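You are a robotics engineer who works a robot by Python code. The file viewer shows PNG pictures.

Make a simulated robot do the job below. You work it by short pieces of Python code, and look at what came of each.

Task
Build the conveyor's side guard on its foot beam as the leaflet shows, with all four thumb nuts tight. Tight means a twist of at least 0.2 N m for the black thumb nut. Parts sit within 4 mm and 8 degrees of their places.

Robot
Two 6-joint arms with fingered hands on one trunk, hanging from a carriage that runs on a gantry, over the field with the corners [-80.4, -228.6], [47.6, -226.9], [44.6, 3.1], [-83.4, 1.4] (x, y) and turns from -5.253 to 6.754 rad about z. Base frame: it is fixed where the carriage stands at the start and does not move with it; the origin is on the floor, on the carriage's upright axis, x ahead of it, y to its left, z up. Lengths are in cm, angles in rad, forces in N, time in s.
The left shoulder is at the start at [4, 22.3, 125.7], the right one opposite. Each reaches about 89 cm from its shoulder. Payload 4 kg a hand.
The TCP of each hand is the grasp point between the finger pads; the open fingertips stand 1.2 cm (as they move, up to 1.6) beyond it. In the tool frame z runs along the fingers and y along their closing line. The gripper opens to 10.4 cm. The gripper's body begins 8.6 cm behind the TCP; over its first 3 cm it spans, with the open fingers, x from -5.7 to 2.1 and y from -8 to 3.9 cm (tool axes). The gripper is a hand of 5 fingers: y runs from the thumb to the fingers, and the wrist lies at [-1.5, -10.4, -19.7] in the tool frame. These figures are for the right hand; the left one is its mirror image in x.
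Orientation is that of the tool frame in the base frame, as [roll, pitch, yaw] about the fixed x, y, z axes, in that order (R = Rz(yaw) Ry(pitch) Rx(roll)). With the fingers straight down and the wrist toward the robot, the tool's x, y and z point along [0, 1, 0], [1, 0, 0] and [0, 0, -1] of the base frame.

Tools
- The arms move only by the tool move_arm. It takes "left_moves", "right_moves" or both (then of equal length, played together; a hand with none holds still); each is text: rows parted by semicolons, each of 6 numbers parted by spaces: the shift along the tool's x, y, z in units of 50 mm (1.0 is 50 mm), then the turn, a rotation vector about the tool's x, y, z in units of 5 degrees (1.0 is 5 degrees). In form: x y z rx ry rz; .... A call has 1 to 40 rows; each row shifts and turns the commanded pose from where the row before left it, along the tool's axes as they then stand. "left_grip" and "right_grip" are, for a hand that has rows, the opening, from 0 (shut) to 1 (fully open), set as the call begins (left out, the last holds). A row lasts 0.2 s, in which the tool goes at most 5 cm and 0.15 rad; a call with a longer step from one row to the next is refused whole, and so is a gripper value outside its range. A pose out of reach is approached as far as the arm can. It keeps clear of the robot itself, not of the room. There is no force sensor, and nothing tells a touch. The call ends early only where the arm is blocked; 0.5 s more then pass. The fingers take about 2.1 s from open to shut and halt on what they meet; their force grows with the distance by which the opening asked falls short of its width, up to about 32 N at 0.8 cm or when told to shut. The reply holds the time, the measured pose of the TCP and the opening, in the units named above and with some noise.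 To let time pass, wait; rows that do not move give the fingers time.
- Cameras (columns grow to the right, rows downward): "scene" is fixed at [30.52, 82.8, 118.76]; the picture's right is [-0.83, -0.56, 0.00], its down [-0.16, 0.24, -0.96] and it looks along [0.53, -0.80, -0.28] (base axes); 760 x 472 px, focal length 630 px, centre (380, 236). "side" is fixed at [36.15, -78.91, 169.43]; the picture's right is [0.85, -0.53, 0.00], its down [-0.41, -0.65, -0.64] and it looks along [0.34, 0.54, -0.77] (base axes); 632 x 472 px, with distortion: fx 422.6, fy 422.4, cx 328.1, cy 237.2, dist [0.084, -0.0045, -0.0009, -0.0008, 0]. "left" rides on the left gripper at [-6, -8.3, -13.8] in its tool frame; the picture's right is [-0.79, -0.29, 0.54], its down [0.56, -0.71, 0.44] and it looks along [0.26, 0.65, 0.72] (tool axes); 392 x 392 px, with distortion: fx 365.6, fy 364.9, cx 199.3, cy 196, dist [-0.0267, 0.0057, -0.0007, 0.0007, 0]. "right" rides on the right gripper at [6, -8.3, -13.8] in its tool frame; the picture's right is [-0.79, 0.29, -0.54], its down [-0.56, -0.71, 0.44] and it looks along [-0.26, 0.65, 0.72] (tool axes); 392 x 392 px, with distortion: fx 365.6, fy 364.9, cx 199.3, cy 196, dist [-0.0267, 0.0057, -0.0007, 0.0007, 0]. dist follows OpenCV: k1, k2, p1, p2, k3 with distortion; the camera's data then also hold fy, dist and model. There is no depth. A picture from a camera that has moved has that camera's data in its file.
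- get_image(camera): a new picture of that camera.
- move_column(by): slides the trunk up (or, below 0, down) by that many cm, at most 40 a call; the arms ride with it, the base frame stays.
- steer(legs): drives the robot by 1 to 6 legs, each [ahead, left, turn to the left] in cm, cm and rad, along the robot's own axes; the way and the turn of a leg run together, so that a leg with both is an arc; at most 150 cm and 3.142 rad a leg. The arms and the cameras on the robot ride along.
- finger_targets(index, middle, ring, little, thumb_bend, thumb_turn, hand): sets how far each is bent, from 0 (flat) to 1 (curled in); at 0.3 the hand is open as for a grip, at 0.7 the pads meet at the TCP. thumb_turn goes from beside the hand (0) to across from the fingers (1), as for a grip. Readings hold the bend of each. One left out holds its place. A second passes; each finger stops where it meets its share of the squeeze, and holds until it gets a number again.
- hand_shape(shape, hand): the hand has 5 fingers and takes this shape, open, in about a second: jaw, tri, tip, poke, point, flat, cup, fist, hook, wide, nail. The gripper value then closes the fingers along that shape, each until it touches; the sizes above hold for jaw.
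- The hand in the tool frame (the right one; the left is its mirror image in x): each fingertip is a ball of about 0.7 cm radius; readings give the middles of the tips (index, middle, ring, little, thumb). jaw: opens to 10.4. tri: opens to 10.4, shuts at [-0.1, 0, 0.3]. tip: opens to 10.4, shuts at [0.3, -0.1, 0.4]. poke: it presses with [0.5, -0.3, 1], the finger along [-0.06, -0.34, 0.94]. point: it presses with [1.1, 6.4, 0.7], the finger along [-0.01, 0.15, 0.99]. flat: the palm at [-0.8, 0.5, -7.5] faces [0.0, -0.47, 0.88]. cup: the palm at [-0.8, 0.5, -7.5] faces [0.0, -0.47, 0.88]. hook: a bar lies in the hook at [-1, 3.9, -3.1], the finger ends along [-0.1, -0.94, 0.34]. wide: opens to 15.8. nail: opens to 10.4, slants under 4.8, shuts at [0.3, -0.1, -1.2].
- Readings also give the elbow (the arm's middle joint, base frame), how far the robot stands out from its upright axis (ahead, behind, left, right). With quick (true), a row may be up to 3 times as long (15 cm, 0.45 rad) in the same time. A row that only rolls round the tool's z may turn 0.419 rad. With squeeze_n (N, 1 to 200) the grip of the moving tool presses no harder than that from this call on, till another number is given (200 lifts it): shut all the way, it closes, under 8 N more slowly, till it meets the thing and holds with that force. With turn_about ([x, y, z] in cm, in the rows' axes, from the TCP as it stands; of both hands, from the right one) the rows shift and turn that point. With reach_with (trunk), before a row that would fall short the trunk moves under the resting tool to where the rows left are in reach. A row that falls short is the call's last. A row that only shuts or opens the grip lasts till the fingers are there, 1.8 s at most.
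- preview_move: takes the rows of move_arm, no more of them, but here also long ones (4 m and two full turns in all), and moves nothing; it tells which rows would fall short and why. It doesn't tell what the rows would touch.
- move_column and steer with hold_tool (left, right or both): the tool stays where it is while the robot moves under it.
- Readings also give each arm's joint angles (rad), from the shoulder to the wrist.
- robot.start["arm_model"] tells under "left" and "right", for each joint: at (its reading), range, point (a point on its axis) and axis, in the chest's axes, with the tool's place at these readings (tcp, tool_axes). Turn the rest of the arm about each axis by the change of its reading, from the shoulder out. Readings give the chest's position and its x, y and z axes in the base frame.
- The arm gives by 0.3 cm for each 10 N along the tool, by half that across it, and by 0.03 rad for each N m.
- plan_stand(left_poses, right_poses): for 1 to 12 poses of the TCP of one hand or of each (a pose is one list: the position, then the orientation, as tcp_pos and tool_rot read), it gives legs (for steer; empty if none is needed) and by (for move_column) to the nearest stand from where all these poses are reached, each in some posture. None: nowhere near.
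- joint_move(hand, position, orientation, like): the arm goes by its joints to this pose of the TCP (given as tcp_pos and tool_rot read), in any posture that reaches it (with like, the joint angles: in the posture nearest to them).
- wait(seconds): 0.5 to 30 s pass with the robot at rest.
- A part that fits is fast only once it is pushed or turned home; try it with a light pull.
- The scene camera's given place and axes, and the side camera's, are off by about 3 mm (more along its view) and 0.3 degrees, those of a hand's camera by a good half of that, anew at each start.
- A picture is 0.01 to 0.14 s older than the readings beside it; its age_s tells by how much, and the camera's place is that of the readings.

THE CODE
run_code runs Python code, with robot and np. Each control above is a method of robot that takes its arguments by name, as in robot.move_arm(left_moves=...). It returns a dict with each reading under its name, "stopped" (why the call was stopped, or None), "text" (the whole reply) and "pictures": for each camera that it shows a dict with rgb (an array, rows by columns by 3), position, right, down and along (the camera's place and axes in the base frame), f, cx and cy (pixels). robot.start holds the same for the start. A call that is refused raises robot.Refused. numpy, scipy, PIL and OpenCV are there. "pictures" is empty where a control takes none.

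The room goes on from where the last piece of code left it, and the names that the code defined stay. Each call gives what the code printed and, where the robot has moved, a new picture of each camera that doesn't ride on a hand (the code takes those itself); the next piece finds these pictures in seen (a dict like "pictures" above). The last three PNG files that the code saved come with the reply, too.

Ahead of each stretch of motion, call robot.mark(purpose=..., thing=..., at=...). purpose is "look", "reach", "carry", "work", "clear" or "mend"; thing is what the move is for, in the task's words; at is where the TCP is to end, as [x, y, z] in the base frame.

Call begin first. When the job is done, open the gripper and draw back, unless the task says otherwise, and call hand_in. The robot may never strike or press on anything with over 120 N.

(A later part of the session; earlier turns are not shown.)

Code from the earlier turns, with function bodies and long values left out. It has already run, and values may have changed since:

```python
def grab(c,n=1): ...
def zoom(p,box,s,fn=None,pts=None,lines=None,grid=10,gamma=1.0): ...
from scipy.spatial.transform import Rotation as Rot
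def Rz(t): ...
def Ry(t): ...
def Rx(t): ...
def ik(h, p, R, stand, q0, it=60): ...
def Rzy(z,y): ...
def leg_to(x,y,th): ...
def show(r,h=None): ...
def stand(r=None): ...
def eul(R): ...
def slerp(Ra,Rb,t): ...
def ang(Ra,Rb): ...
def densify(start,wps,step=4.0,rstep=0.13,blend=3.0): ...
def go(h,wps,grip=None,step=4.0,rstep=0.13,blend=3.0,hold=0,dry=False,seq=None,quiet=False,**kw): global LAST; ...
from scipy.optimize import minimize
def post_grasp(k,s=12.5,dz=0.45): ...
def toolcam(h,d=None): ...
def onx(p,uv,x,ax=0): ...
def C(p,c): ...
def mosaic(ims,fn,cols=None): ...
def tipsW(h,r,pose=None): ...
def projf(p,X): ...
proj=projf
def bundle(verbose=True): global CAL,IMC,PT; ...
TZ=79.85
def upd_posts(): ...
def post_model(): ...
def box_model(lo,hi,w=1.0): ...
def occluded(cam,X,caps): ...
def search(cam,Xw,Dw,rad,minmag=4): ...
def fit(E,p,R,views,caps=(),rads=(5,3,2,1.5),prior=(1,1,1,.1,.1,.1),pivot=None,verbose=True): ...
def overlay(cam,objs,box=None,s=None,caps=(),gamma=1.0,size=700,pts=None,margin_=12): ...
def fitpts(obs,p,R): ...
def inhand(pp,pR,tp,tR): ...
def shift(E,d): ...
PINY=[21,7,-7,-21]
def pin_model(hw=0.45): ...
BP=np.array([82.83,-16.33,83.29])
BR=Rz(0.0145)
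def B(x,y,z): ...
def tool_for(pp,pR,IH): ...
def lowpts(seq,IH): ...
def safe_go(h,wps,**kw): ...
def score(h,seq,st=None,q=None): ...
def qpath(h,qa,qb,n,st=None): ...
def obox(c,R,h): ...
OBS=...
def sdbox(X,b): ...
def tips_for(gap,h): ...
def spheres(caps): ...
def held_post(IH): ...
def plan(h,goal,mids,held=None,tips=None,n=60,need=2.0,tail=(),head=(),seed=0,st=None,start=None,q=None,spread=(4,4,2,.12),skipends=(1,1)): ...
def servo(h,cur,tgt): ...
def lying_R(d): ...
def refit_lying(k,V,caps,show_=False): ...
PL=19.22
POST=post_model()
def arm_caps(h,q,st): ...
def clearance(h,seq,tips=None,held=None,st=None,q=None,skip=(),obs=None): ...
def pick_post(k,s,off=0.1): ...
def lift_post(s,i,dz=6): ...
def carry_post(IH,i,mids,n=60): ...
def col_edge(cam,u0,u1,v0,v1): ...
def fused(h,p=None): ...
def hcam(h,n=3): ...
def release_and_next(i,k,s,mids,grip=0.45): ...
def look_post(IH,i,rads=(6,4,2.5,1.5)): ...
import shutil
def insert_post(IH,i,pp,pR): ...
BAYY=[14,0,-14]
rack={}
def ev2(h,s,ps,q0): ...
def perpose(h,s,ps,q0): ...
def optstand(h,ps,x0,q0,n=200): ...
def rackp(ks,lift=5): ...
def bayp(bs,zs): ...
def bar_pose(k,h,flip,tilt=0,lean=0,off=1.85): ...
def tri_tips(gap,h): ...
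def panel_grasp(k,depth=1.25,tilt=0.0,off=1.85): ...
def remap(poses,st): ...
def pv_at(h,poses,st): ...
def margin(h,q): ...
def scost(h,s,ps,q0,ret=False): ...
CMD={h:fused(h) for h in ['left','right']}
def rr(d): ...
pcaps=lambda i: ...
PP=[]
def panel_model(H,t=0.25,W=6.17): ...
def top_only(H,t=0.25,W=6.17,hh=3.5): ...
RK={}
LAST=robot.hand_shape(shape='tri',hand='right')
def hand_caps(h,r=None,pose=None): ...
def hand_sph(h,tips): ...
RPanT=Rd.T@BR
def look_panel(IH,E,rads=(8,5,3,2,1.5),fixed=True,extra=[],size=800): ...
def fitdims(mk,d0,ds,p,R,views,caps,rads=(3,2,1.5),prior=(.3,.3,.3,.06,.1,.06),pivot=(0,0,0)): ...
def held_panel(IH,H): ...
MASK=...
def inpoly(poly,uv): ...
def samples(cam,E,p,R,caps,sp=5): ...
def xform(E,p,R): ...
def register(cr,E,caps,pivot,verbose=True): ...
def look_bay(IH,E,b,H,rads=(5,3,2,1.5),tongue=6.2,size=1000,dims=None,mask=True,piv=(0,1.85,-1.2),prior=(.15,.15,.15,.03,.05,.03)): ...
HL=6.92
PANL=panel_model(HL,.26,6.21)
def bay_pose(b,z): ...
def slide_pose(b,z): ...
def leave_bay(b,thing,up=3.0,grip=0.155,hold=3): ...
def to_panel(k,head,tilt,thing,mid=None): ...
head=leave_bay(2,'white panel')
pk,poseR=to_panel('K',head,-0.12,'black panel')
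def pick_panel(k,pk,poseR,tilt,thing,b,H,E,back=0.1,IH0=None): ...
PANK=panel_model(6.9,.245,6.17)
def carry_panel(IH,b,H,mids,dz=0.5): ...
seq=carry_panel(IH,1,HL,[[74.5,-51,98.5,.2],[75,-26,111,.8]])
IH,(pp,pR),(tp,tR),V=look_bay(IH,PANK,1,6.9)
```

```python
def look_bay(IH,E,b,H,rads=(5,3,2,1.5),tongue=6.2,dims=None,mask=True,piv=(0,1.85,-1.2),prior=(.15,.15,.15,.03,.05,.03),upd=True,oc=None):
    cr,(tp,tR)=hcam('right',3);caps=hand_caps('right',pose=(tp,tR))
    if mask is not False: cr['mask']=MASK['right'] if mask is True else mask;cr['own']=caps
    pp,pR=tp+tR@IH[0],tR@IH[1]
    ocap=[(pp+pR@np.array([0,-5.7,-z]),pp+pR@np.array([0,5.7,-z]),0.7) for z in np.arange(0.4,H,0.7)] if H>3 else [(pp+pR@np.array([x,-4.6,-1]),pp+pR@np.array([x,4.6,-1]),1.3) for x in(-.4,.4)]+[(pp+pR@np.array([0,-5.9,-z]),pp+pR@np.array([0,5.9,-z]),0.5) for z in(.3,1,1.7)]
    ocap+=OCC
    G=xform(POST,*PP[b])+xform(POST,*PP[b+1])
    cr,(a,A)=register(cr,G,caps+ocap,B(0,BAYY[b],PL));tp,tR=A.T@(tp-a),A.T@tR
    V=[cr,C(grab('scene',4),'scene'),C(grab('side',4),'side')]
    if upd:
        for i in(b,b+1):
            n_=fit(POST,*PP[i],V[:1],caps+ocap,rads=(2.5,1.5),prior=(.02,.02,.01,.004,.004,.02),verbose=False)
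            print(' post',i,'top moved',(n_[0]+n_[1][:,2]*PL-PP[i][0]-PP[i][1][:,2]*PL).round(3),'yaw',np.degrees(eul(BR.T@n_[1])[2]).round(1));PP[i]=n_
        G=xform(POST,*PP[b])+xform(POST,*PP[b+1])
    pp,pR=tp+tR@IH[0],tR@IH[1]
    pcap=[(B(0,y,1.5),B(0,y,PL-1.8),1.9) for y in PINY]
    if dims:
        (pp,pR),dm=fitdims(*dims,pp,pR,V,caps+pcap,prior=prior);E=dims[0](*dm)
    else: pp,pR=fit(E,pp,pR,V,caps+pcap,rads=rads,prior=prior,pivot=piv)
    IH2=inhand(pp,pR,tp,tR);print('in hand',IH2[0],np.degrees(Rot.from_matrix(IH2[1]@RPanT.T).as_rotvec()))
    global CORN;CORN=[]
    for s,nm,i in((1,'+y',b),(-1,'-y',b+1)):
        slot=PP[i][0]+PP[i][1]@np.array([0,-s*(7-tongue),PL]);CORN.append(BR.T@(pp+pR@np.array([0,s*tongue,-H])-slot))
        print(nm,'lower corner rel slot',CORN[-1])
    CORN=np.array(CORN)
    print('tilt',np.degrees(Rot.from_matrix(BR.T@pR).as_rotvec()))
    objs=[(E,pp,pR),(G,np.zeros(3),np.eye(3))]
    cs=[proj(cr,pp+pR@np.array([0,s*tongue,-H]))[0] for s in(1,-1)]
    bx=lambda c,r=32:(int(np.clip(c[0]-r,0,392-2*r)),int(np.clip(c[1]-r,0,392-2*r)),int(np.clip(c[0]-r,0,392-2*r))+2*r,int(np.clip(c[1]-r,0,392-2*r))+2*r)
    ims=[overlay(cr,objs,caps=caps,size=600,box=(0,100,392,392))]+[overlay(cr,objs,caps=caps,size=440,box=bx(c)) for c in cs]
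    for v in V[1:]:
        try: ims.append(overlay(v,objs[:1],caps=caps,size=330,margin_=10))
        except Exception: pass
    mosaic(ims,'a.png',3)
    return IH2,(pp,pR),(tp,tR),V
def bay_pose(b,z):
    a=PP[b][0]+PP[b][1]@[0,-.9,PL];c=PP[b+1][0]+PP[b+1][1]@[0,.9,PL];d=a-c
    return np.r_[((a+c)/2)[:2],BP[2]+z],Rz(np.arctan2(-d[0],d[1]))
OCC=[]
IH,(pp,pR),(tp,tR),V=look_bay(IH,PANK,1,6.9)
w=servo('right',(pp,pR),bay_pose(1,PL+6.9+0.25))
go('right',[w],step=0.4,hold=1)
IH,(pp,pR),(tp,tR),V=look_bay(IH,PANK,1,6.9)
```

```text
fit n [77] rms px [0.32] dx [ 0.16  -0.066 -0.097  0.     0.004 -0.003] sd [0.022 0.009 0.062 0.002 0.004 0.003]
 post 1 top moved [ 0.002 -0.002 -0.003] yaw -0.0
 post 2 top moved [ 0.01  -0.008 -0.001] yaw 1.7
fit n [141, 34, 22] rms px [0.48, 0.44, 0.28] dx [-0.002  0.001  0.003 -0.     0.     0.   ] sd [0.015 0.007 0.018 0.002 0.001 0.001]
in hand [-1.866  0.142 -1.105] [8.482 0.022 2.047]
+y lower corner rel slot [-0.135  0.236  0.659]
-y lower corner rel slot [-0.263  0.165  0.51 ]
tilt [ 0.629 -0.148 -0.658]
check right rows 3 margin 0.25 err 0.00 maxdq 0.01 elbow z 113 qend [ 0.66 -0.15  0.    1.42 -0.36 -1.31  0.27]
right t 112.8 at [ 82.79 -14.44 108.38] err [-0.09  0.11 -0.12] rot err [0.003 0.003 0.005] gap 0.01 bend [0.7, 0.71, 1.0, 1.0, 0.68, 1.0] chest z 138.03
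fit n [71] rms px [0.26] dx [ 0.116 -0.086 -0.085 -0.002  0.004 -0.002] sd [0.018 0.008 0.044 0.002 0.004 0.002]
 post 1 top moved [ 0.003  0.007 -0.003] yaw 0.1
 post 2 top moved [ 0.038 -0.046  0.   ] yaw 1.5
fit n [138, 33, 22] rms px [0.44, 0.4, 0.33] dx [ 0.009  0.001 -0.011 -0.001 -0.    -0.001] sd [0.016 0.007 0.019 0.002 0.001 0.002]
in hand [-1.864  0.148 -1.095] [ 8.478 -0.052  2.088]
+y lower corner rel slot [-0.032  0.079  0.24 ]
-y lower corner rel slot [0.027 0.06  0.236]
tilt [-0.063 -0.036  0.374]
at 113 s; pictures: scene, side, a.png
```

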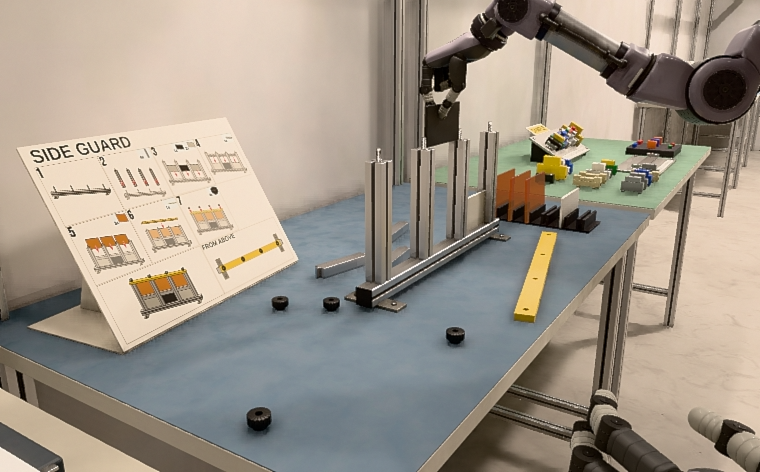

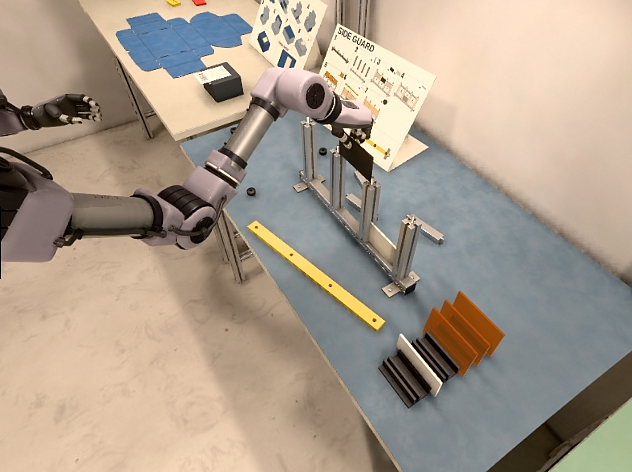

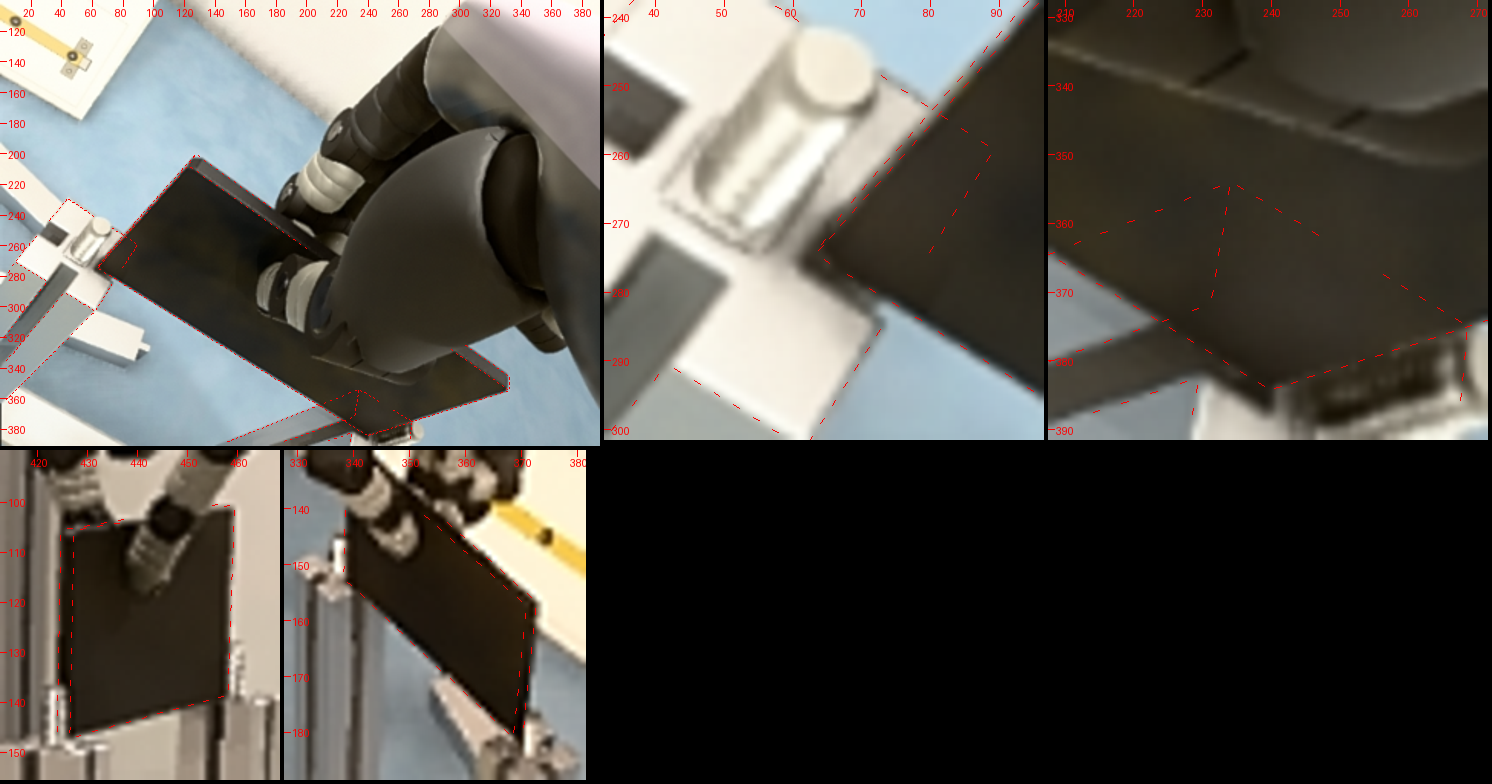

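```python
def enter(b,IH,E,H,pp,pR,gain=0.7,**kw):
    tgt=bay_pose(b,PL+H+0.2)
    tgt=(tgt[0]+(1-gain)*np.r_[(pp+pR@[0,0,-H]-tgt[0])[:2],0],slerp(pR,tgt[1],gain))
    tgt=(tgt[0]-np.r_[(tgt[1]@[0,0,-H])[:2],0],tgt[1])
    w1=servo('right',(pp,pR),tgt);w2=(w1[0]-[0,0,0.85],w1[1])
    go('right',None,seq=[w1]+densify(w1,[w2],step=0.29))
    return look_bay(IH,E,b,H,rads=(6,4,2.5,1.5),**kw)
def slide(b,IH,E,H,pp,pR,zb=0.0,**kw):
    if CORN[:,2].max()>-0.4: raise Exception('not in')
    wf=servo('right',(pp,pR),slide_pose(b,H+zb))
    w,dq,cl,q=clearance('right',densify(CMD['right'],[wf],step=2),skip=['low%d'%b,'bar%d'%b]);print(w,min(cl))
    if min(cl)[0]<0.25 or w<0.03: raise Exception('tight')
    go('right',[(CMD['right'][0]*0.85+0.15*wf[0],slerp(CMD['right'][1],wf[1],0.5),1.0),(wf[0]+[0,0,1.2],wf[1],1.8),(wf[0]+[0,0,0.03],wf[1],0.6)],blend=0.01)
    return look_bay(IH,E,b,H,upd=False,**kw)
IH,(pp,pR),(tp,tR),V=enter(1,IH,PANK,6.9,pp,pR)
shutil.copy('a.png','b.png')
IH,(pp,pR),(tp,tR),V=slide(1,IH,PANK,6.9,pp,pR)
```

```text
check right rows 4 margin 0.25 err 0.00 maxdq 0.01 elbow z 113 qend [ 0.65 -0.15  0.    1.41 -0.36 -1.29  0.28]
right t 113.8 at [ 82.83 -14.53 107.45] err [-0.06  0.07 -0.16] rot err [ 0.005  0.004 -0.002] gap 0.01 bend [0.71, 0.71, 1.0, 1.0, 0.68, 1.0] chest z 138.03
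fit n [79] rms px [0.3] dx [ 0.101 -0.013 -0.137 -0.001  0.002 -0.001] sd [0.016 0.008 0.034 0.002 0.003 0.002]
 post 1 top moved [ 0.001 -0.006 -0.002] yaw -0.1
 post 2 top moved [ 0.003 -0.011  0.   ] yaw 0.7
fit n [133, 30, 21] rms px [0.45, 0.37, 0.32] dx [-0.001 -0.    -0.005  0.003 -0.     0.002] sd [0.016 0.007 0.019 0.002 0.001 0.002]
in hand [-1.868  0.148 -1.084] [8.449 0.124 1.981]
+y lower corner rel slot [ 0.035  0.043 -0.664]
-y lower corner rel slot [-0.015  0.029 -0.719]
tilt [ 0.155  0.135 -0.056]
0.2554539899794048 (1.03, 'P1', 7)
check right rows 13 margin 0.25 err 0.00 maxdq 0.06 elbow z 110 qend [ 0.53 -0.11  0.    0.96 -0.45 -0.77  0.5 ]
right t 116.9 at [ 82.91 -14.55  89.4 ] err [0.04 0.07 0.3 ] rot err [ 0.001 -0.001 -0.002] gap 0.01 bend [0.71, 0.71, 1.0, 1.0, 0.68, 1.0] chest z 138.03
fit n [213] rms px [0.3] dx [ 0.034 -0.021  0.026 -0.005  0.    -0.002] sd [0.026 0.008 0.053 0.001 0.002 0.001]
fit n [54, 7, 8] rms px [0.16, 0.22, 0.26] dx [ 0.011  0.    -0.031  0.001  0.008 -0.011] sd [0.057 0.15  0.065 0.008 0.004 0.006]
in hand [-1.869  0.143 -1.051] [8.918 0.157 2.633]
+y lower corner rel slot [  0.127  -0.04  -18.966]
-y lower corner rel slot [ -0.042  -0.053 -19.012]
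tilt [ 0.12   0.373 -0.605]
at 117 s; pictures: scene, side, b.png, a.png
```

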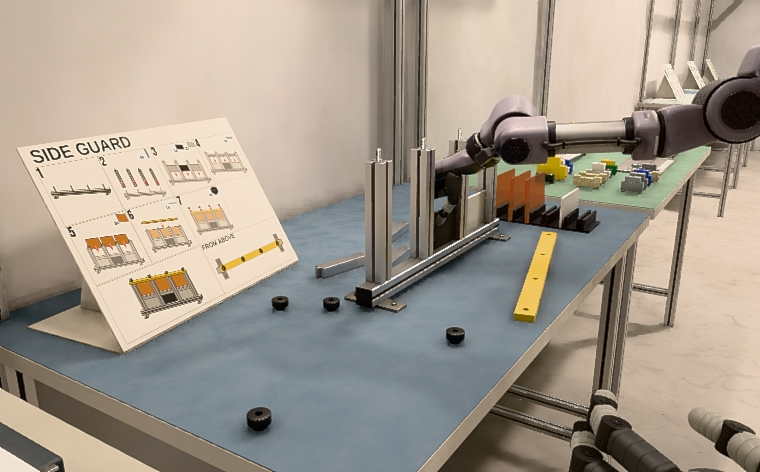

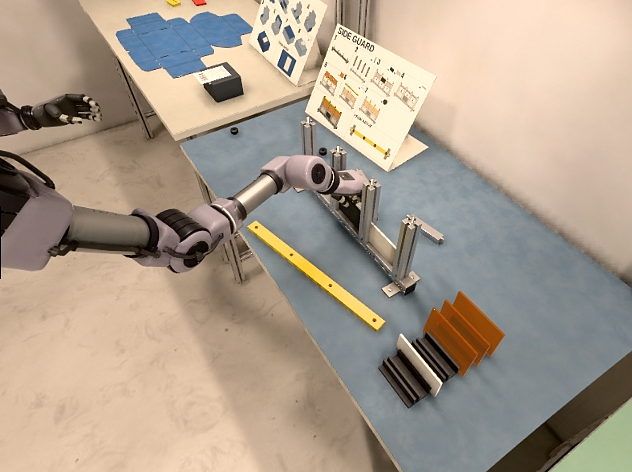

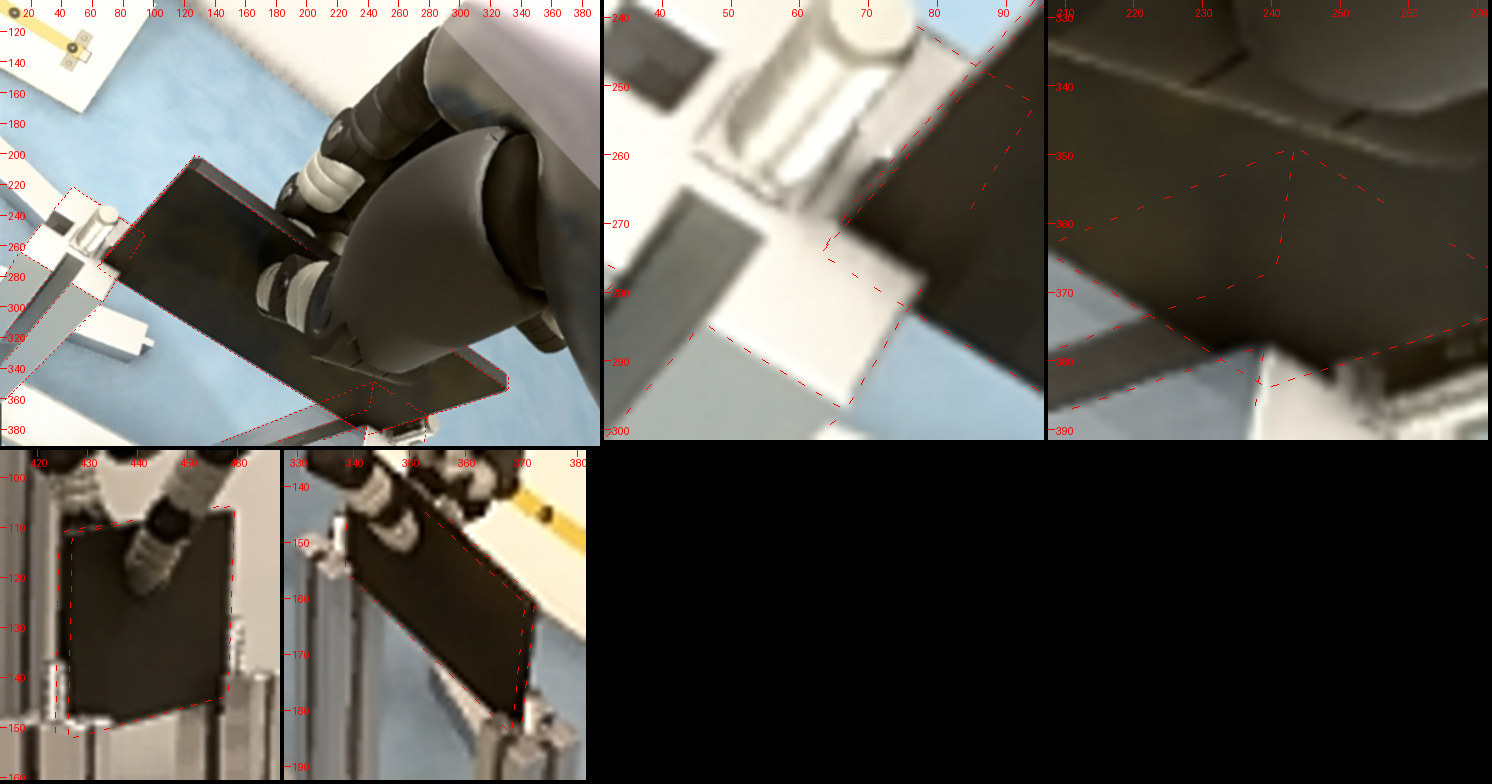

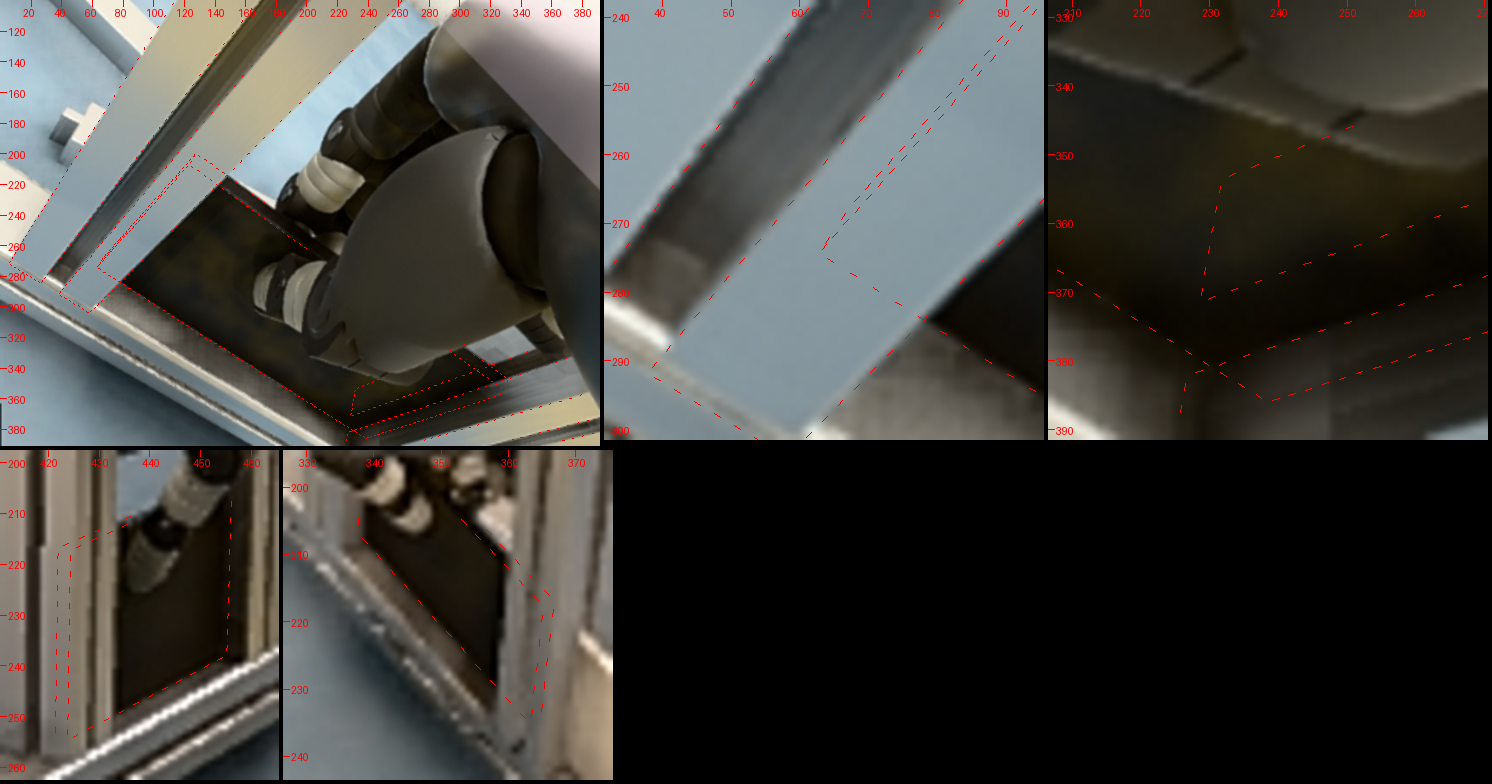

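```python
OBS['low1']=obox(B(0,BAYY[1],3.5),BR,(.27,6.2,3.5))
CMD['right']=(CMD['right'][0]+[0,0,0.0],CMD['right'][1])
def leave_bay(b,thing,up=3.0,grip=0.155,hold=3,dz=0.0,dx=-7.5):
    pc,Rc=CMD['right']
    robot.mark(purpose='clear',thing=thing,at=(pc+[dx,0,up+.7]).tolist())
    go('right',[(pc+[0,0,dz+1e-3],Rc)],grip=grip,hold=hold-1)
    return [(pc+[0,0,up+dz],Rc,1.6),(pc+[dx,0,up+dz+0.7],Rc,3)]
head=leave_bay(1,'black panel',dz=0.25)
pk,poseR=to_panel('W2',head,-0.08,'white panel')
```

```text
check right rows 3 margin 0.28 err 0.00 maxdq 0.01 elbow z 110 qend [ 0.53 -0.11  0.    0.97 -0.45 -0.78  0.49]
right t 118.1 at [ 82.83 -14.57  89.44] err [-0.04  0.06  0.08] rot err [-0.001  0.002 -0.005] gap 1.85 bend [0.64, 0.64, 0.98, 0.99, 0.62, 1.0] chest z 138.03
0.10292114313725141 0.13456176506779483 [(0.29, 'low1', 0), (0.97, 'low1', 1), (1.07, 'P1', 2), (1.97, 'P1', 3), (4.19, 'P2', 4), (2.87, 'P2', 5), (3.28, 'P2', 6), (4.16, 'P2', 7), (5.04, 'P3', 8), (4.7, 'P3', 9), (5.17, 'P3', 10), (6.5, 'P3', 11), (5.78, 'W2', 12), (4.87, 'W2', 13), (4.24, 'W2', 14), (2.71, 'W2', 15), (1.35, 'W2', 16)]
check right rows 17 margin 0.10 err 0.00 maxdq 0.13 elbow z 105 qend [-0.2   0.86  0.    1.54  0.55 -0.66  0.47]
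right t 122.0 at [ 71.33 -55.66  89.66] err [-0.09  0.04 -0.01] rot err [-0.001  0.001  0.003] gap 1.7 bend [0.64, 0.64, 0.95, 0.96, 0.64, 1.0] chest z 138.03
fit n [62] rms px [0.54] dx [ 0.015 -0.044  0.002 -0.004  0.017 -0.002] sd [0.017 0.016 0.027 0.005 0.011 0.003]
W2 [ 71.469 -57.592  87.358] [-0.004  0.008  0.011] tool [ 71.443 -55.662  89.648] cmd [ 71.425 -55.699  89.669]
at 122 s; pictures: scene, side, a.png
```

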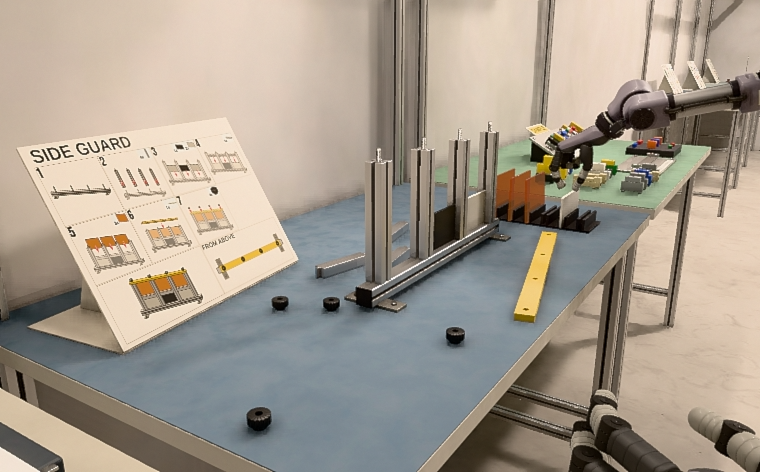

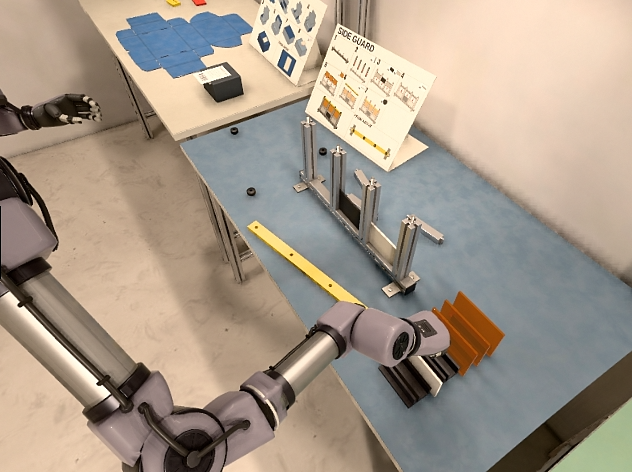

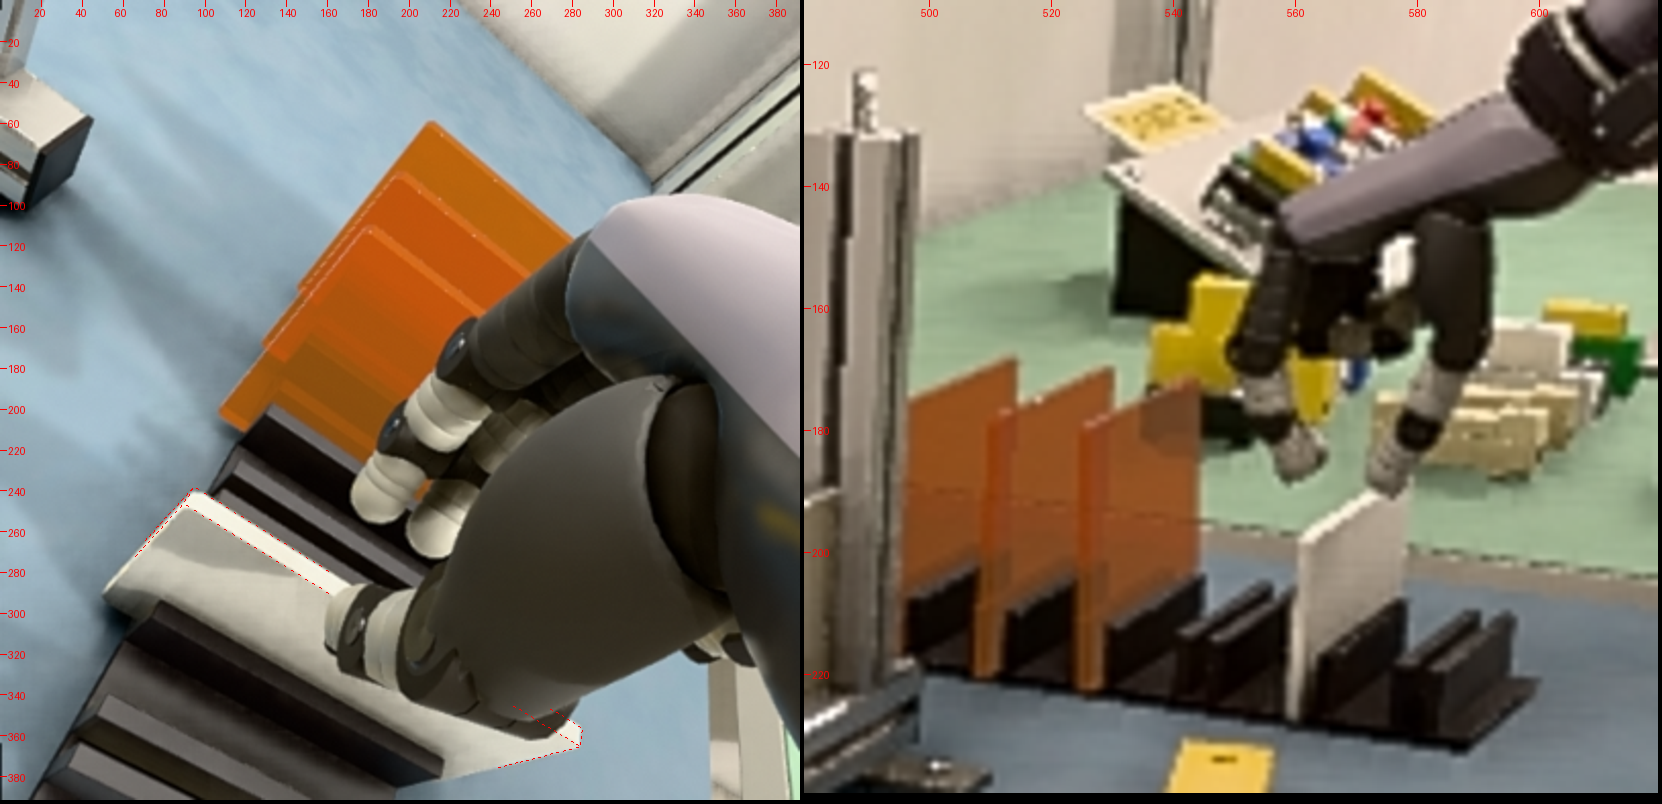

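```python
OBS2=dict(OBS);OBS2['low0']=obox(B(0,BAYY[0],3.5),BR,(.27,6.2,3.5));OBS2.pop('W2')
Rf=BR@Rz(np.pi)@Rzy([0,0,-1],[1,0,0])
qF=np.array([-0.07,0.67,0,1.13,1.24,-1.59,-2.33])
def barps(ks,bs):
    ps=[]
    for k in ks:
        p,R=bar_pose(k,'right',1,tilt=-0.08 if k=='2' else 0);ps+=[(p,R),(p+[0,0,24],R)]
    for b in bs: ps+=[(B(0,BAYY[b]-1.85,z),Rf) for z in (24,8.3)]
    return ps
for nm,ps in [('all',barps('123',[0,1,2])),('12',barps('12',[0,1])),('23',barps('23',[1,2])),('3',barps('3',[2]))]:
    print(nm)
    for x0 in [(41,-8,1.0,150),(41,-25,1.1,150)]:
        s=optstand('right',ps,x0,qF,150)
```

```text
all
[ 39.42 -18.54   0.95 155.61] -0.252 [-0.2   0.13 -0.24 -0.17 -0.25  0.15 -0.18  0.32  0.25  0.33 -0.25  0.54]
[ 41.11 -26.8    1.09 154.52] -0.22 [-0.17  0.19  0.07 -0.07 -0.14  0.3  -0.09  0.36  0.31  0.37 -0.22  0.61]
12
[ 39.8  -11.44   0.95 152.83] -0.044 [-0.04  0.17 -0.04  0.03 -0.04  0.22 -0.04  0.4 ]
[ 41.3  -24.39   1.15 151.3 ] 0.006 [0.01 0.27 0.14 0.15 0.04 0.28 0.08 0.45]
23
[ 39.09 -11.01   0.9  155.  ] -0.295 [ 0.05 -0.13 -0.29  0.19  0.32  0.35 -0.29  0.55]
[ 39.97 -31.29   1.09 153.52] -0.166 [-0.16 -0.16 -0.17  0.16  0.15  0.31 -0.17  0.51]
3
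[ 43.   -15.19   0.78 153.64] -0.115 [-0.11 -0.12 -0.12  0.36]
[ 42.18 -47.18   1.24 146.27] 0.086 [0.09 0.09 0.09 0.41]
at 122 s; pictures: none, as the robot has not moved
```

```python
def sc1(h,s,p,R,q0):
    q,e=ik(h,p,R,s,q0,40);return min(margin(h,q)+0.1,0.7*(abs(q[5])-0.15),q[3]-0.35,1.3-q[1])-e/20,q
def barcost(v,ks,bs,ret=False,h='right'):
    s1=(v[0],v[1],v[2],v[3]);s2=(v[0],v[1],v[2],v[4]);w=[];Q=[]
    for k in ks:
        p,R=bar_pose(k,h,1,tilt=-0.08 if k=='2' else 0)
        for s,pp_ in((s1,p),(s2,p+[0,0,26])):
            a,q=sc1(h,s,pp_,R,qF);w.append(a);Q.append(q)
    for b in bs:
        for z in(22,8.3):
            a,q=sc1(h,s2,B(0,BAYY[b]+(-1.85 if h=='right' else 1.85),z),Rf,qF);w.append(a);Q.append(q)
    pen=max(0,v[1]-1.5)+max(0,v[0]-(44.6+(3.1-v[1])*0.013-1.0))+max(0,v[4]-161)
    return (np.round(w,2),np.round(Q,2)) if ret else -min(w)+pen
def optbar(ks,bs,x0,n=250,h='right'):
    x0=np.array(x0,float)
    r=minimize(lambda v:barcost(v,ks,bs,h=h),x0,method='Nelder-Mead',options=dict(maxfev=n,initial_simplex=np.vstack([x0,x0+np.diag([-3,-5,0.15,-4,-4])])))
    print(ks,r.x.round(2),round(-r.fun,2),barcost(r.x,ks,bs,True,h)[0]);return r.x
for x0 in [(42,-15,1.0,142,160),(42,-35,1.3,140,158),(42,-50,1.5,138,156)]:
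    v=optbar('123',[0,1,2],x0)
print(barcost(v,'123',[0,1,2],True)[1])
```

```text
123 [ 43.84 -15.55   1.03 138.21 161.  ] 0.14 [0.33 0.3  0.15 0.14 0.38 0.25 0.14 0.47 0.48 0.54 0.14 0.66]
123 [ 42.17 -34.89   1.31 134.36 160.14] 0.22 [0.4  0.4  0.22 0.22 0.23 0.22 0.28 0.22 0.51 0.6  0.22 0.75]
123 [ 44.08 -37.52   1.34 133.87 159.86] 0.21 [0.41 0.41 0.22 0.22 0.21 0.21 0.29 0.21 0.49 0.6  0.29 0.77]
[[ 0.29  0.59  0.    1.22  1.19 -1.7  -1.75]
 [ 0.29  0.59  0.    1.22  1.19 -1.7  -1.75]
 [ 0.08  0.6   0.    1.49  1.28 -1.88 -1.92]
 [ 0.08  0.6   0.    1.49  1.28 -1.88 -1.92]
 [-0.42  1.09  0.    1.54  1.68 -1.47 -2.18]
 [-0.42  1.09  0.    1.54  1.68 -1.47 -2.18]
 [ 0.22  0.31  0.    1.45  0.94 -1.82 -1.74]
 [ 0.5   0.21  0.    0.56  0.79 -1.41 -2.21]
 [-0.24  0.59  0.    1.86  1.22 -1.62 -1.64]
 [-0.05  0.35  0.    1.27  0.97 -1.5  -2.04]
 [-0.8   1.01  0.    2.06  1.47 -1.07 -1.71]
 [-0.44  0.51  0.    1.51  1.17 -1.34 -2.08]]
at 122 s; pictures: none, as the robot has not moved
```

```python
RfT=Rf@Rx(-0.09)
def allcost(v,ret=False):
    s1=(v[0],v[1],v[2],v[3]);s2=(v[0],v[1],v[2],v[4]);w=[];Q=[]
    def ad(s,p,R):
        a,q=sc1('right',s,p,R,qF);w.append(a);Q.append(q)
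    for k in '123':
        p,R=bar_pose(k,'right',1,tilt=-0.1 if k=='2' else -0.03);ad(s1,p,R)
    ad(s2,B(0,14-1.9,27.5),RfT)
    for b in range(3):
        ad(s2,B(0,BAYY[b]-1.85,23),Rf@Rx(-0.03))
    pen=max(0,v[0]-43.5)+max(0,v[4]-161.5)
    return (np.round(w,2),np.round(Q,2)) if ret else -min(w)+pen
for x0 in [(42,-35,1.3,136,160),(42,-25,1.15,138,160)]:
    x0=np.array(x0,float)
    r=minimize(allcost,x0,method='Nelder-Mead',options=dict(maxfev=300,initial_simplex=np.vstack([x0,x0+np.diag([-3,-5,0.15,-4,-4])])))
    print(r.x.round(2),round(-r.fun,2));print(*allcost(r.x,True),sep='\n')
```

```text
[ 43.5  -37.76   1.37 136.42 161.5 ] 0.26
[0.45 0.26 0.3  0.26 0.32 0.55 0.26]
[[ 0.33  0.59  0.    1.05  1.21 -1.65 -1.86]
 [ 0.1   0.6   0.    1.36  1.26 -1.84 -2.01]
 [-0.35  1.    0.    1.39  1.62 -1.54 -2.27]
 [ 0.2   0.44  0.    1.52  1.18 -1.84 -1.64]
 [ 0.21  0.36  0.    1.41  1.02 -1.78 -1.75]
 [-0.26  0.64  0.    1.81  1.29 -1.56 -1.67]
 [-0.81  1.04  0.    2.    1.56 -1.03 -1.78]]
[ 43.5  -27.38   1.22 135.45 161.5 ] 0.19
[0.39 0.22 0.25 0.19 0.24 0.53 0.19]
[[ 0.16  0.61  0.    1.33  1.25 -1.72 -1.82]
 [-0.04  0.62  0.    1.56  1.28 -1.89 -2.01]
 [-0.43  1.05  0.    1.48  1.62 -1.54 -2.34]
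 [ 0.06  0.41  0.    1.73  1.17 -1.92 -1.65]
 [ 0.06  0.33  0.    1.62  0.99 -1.87 -1.78]
 [-0.39  0.67  0.    1.92  1.28 -1.58 -1.75]
 [-0.93  1.11  0.    2.02  1.57 -0.99 -1.92]]
at 122 s; pictures: none, as the robot has not moved
```

```python
IH=pick_panel('W2',pk,poseR,-0.08,'white panel',0,HL,PANL,back=0.0)
SB=(43,-37,1.37,161.0)
Rflip=Rz(np.pi)
def bay_pose(b,z,flip=False):
    a=PP[b][0]+PP[b][1]@[0,-.9,PL];c=PP[b+1][0]+PP[b+1][1]@[0,.9,PL];d=a-c
    return np.r_[((a+c)/2)[:2],BP[2]+z],Rz(np.arctan2(-d[0],d[1])+np.pi*FLIP)
def slide_pose(b,z):
    a=PP[b][0]+PP[b][1][:,2]*z;c=PP[b+1][0]+PP[b+1][1][:,2]*z;d=a-c
    return np.r_[((a+c)/2)[:2],BP[2]+z],Rz(np.arctan2(-d[0],d[1])+np.pi*FLIP)
FLIP=1
th,Rh=tool_for(*bay_pose(0,PL+HL+3.6),IH)
qpre,e=ik('right',th+[-1.0,-1.5,0],Rh,SB,qF);print(qpre,e,margin('right',qpre))
s_=stand();s161=(s_[0],s_[1],s_[2],161.0)
sq=qpath('right',np.array(LAST['right_joint angles']),qpre,20,s161)
print(np.array([p for p,R in sq]).round(1));print([round(ang(a[1],b[1]),2) for a,b in zip(sq[:-1],sq[1:])])
```

```text
check right rows 3 margin 0.97 err 0.00 maxdq 0.04 elbow z 113 qend [-0.15  0.78  0.    1.44  0.55 -0.63  0.37]
right t 123.0 at [ 71.47 -55.66  86.73] err [0.03 0.08 0.26] rot err [-0.002 -0.002  0.001] gap 1.7 bend [0.64, 0.64, 0.95, 0.96, 0.64, 1.0] chest z 138.03
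check right rows 3 margin 1.00 err 0.00 maxdq 0.00 elbow z 113 qend [-0.15  0.78  0.    1.44  0.55 -0.63  0.37]
right t 124.7 at [ 71.46 -55.68  86.73] err [0.02 0.07 0.26] rot err [-0.002 -0.003  0.001] gap 0.0 bend [0.7, 0.7, 0.99, 0.99, 0.7, 1.0] chest z 138.03
check right rows 5 margin 0.90 err 0.00 maxdq 0.06 elbow z 114 qend [-0.25  0.92  0.    1.6   0.56 -0.67  0.54]
right t 126.2 at [ 71.23 -55.59  91.51] err [-0.01  0.15  0.04] rot err [-0.001 -0.002 -0.001] gap 0.0 bend [0.7, 0.7, 1.0, 1.0, 0.7, 1.0] chest z 138.03
[[0.57, 0.61, 0.42], [-0.98, 0.63, 0.28], [-2.69, -0.35, -6.59], [-4.3, -0.74, -7.04], [-0.11, -0.76, 0.17]]
fit n [138, 20, 22] rms px [0.38, 0.23, 0.4] dx [ 0.038  0.057 -0.169 -0.026  0.036 -0.01 ] sd [0.015 0.009 0.021 0.002 0.001 0.001]
in hand [-1.842  0.224 -0.873] [ 6.95  -1.504  0.532]
[ 0.146  0.496  0.     1.624  1.286 -1.869 -1.565] 3.275666090973279e-05 0.13822831937514746
[[ 70.5 -55.3 113.5]
 [ 69.6 -54.7 112.6]
 [ 68.7 -54.  111.8]
 [ 67.8 -53.1 111. ]
 [ 66.9 -52.1 110.4]
 [ 66.  -51.  109.8]
 [ 65.2 -49.9 109.4]
 [ 64.3 -48.6 109. ]
 [ 63.5 -47.3 108.8]
 [ 62.7 -45.9 108.6]
 [ 62.  -44.5 108.6]
 [ 61.3 -43.1 108.6]
 [ 60.6 -41.6 108.8]
 [ 60.  -40.1 109. ]
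 [ 59.5 -38.6 109.3]
 [ 58.9 -37.1 109.8]
 [ 58.4 -35.6 110.2]
 [ 57.9 -34.1 110.8]
 [ 57.4 -32.6 111.5]
 [ 57.  -31.1 112.2]]
[np.float64(0.08), np.float64(0.08), np.float64(0.09), np.float64(0.09), np.float64(0.1), np.float64(0.1), np.float64(0.1), np.float64(0.11), np.float64(0.11), np.float64(0.12), np.float64(0.12), np.float64(0.13), np.float64(0.13), np.float64(0.13), np.float64(0.14), np.float64(0.14), np.float64(0.14), np.float64(0.15), np.float64(0.15)]
at 126 s; pictures: scene, side, a.png
```

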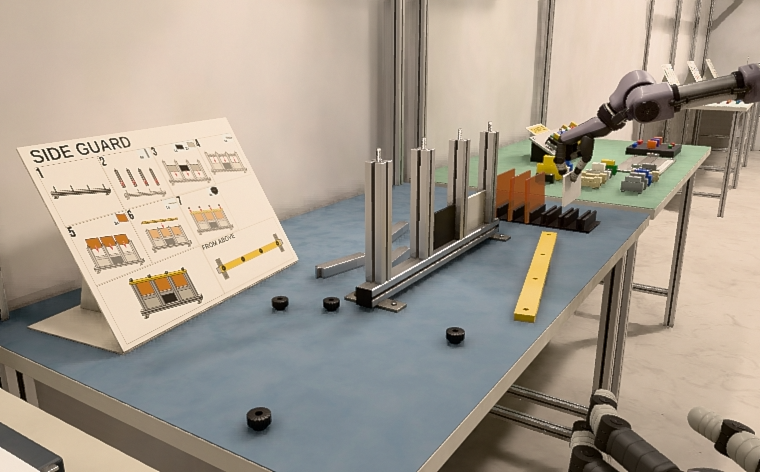

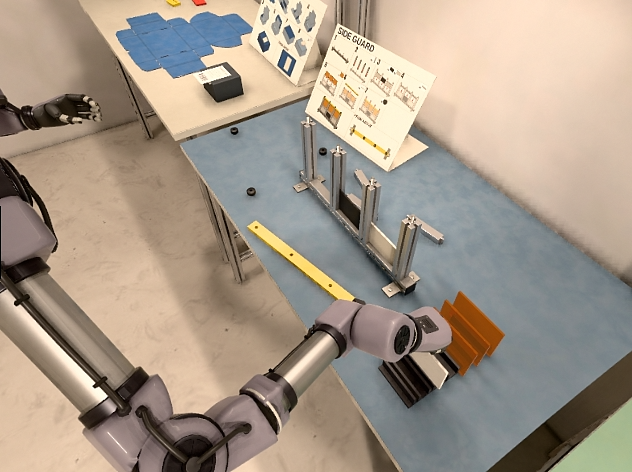

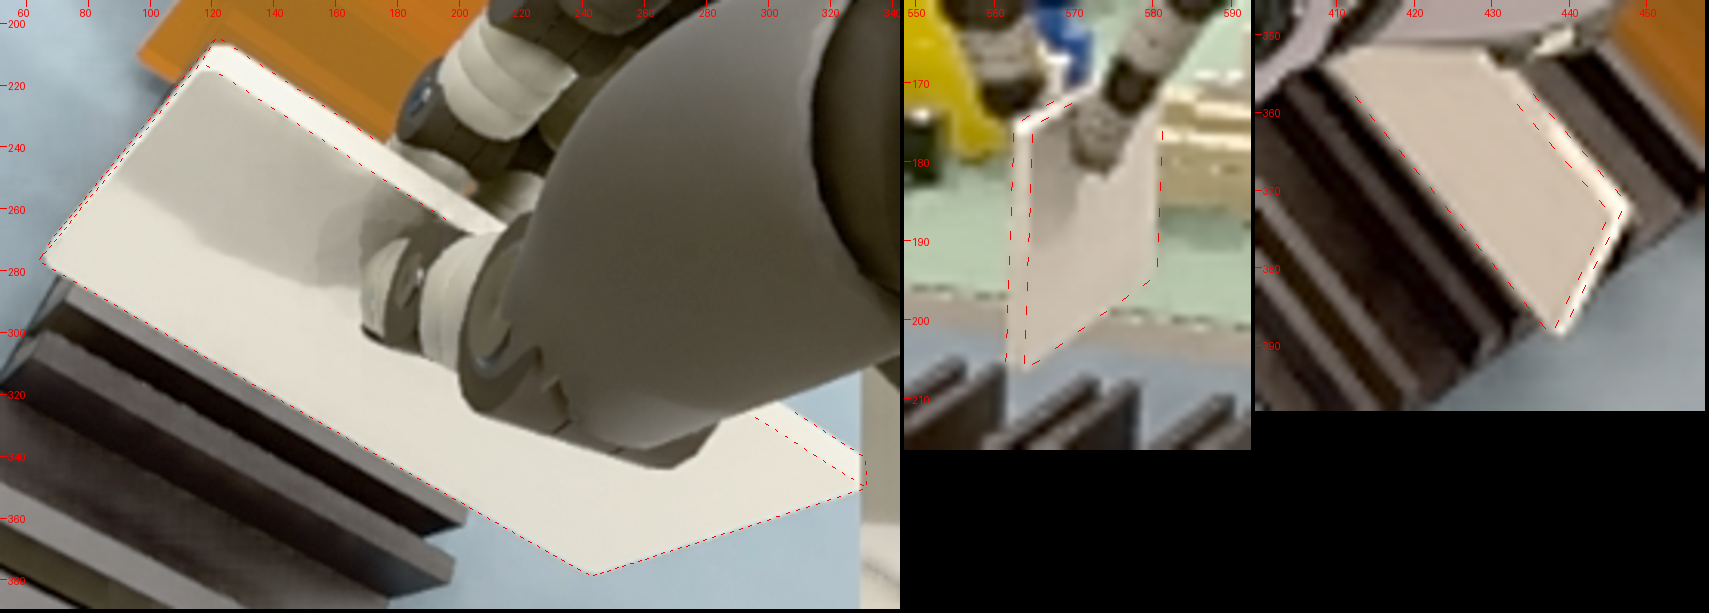

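```python
robot.mark(purpose='carry',thing='white panel',at=B(0,14-1.85,6.1).tolist())
def column(by,**kw):
    global LAST
    z0=LAST['chest position'][2];LAST=robot.move_column(by=float(by),**kw)
    extra=[l for l in LAST['text'].split('\n') if l.split(':')[0] not in LAST and l.strip()]
    print('column',z0,'->',LAST['chest position'][2],LAST['stopped'],extra)
    for h in CMD:
        if kw.get('hold_tool') not in (h,'both'): CMD[h]=(CMD[h][0]+[0,0,LAST['chest position'][2]-z0],CMD[h][1])
    print('  right err',(fused('right')[0]-CMD['right'][0]).round(2))
column(161-LAST['chest position'][2])
sq=qpath('right',np.array(LAST['right_joint angles']),qpre,4)
sq=[(np.r_[p[:2],max(p[2],112.0)],R) for p,R in sq]
safe_go('right',sq,blend=6)
LAST=robot.steer(legs=[leg_to(*SB[:3])]);show(LAST);print(LAST['text'][-200:])
CMD={h:fused(h) for h in ['left','right']}
print(th,eul(Rh))
```

```text
column 138.03 -> 160.99 None []
  right err [ 0.01  0.09 -0.02]
check right rows 18 margin 0.14 err 0.00 maxdq 0.15 elbow z 131 qend [ 0.15  0.5   0.    1.62  1.29 -1.87 -1.56]
right t 133.7 at [ 57.04 -31.04 112.18] err [0.01 0.02 0.01] rot err [ 0.006 -0.001  0.   ] gap 0.0 bend [0.7, 0.7, 1.0, 1.0, 0.7, 1.0] chest z 160.99
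t 136.9 stopped None base [43.12, -36.69, 1.389] [43.25, -36.9, 161.0]
  left [3.0, 13.77, 120.68] [1.816, 1.482, 1.93] gap 4.66 bend [0.52, 0.52, 0.52, 0.52, 0.52, 1.0] q [0.058, 0.866, 0.0, 0.766, 2.728, -1.326, -0.546]
  right [81.44, -4.65, 112.18] [3.017, -0.021, -1.526] gap 0.0 bend [0.7, 0.71, 1.0, 1.0, 0.7, 1.0] q [0.148, 0.499, 0.0, 1.62, 1.293, -1.866, -1.567]
t x, y, heading: [43.12, -36.69, 1.389]
stands out: [48.0, 9.4, 72.6, 49.4]
chest position: [43.25, -36.9, 161.0]
chest axes: [[0.1806, 0.9836, -0.0001], [-0.9836, 0.1806, 0.0002], [0.0002, 0.0, 1.0]]
[ 82.778  -4.246 112.184] [ 3.02  -0.026 -1.541]
at 137 s; pictures: scene, side
```

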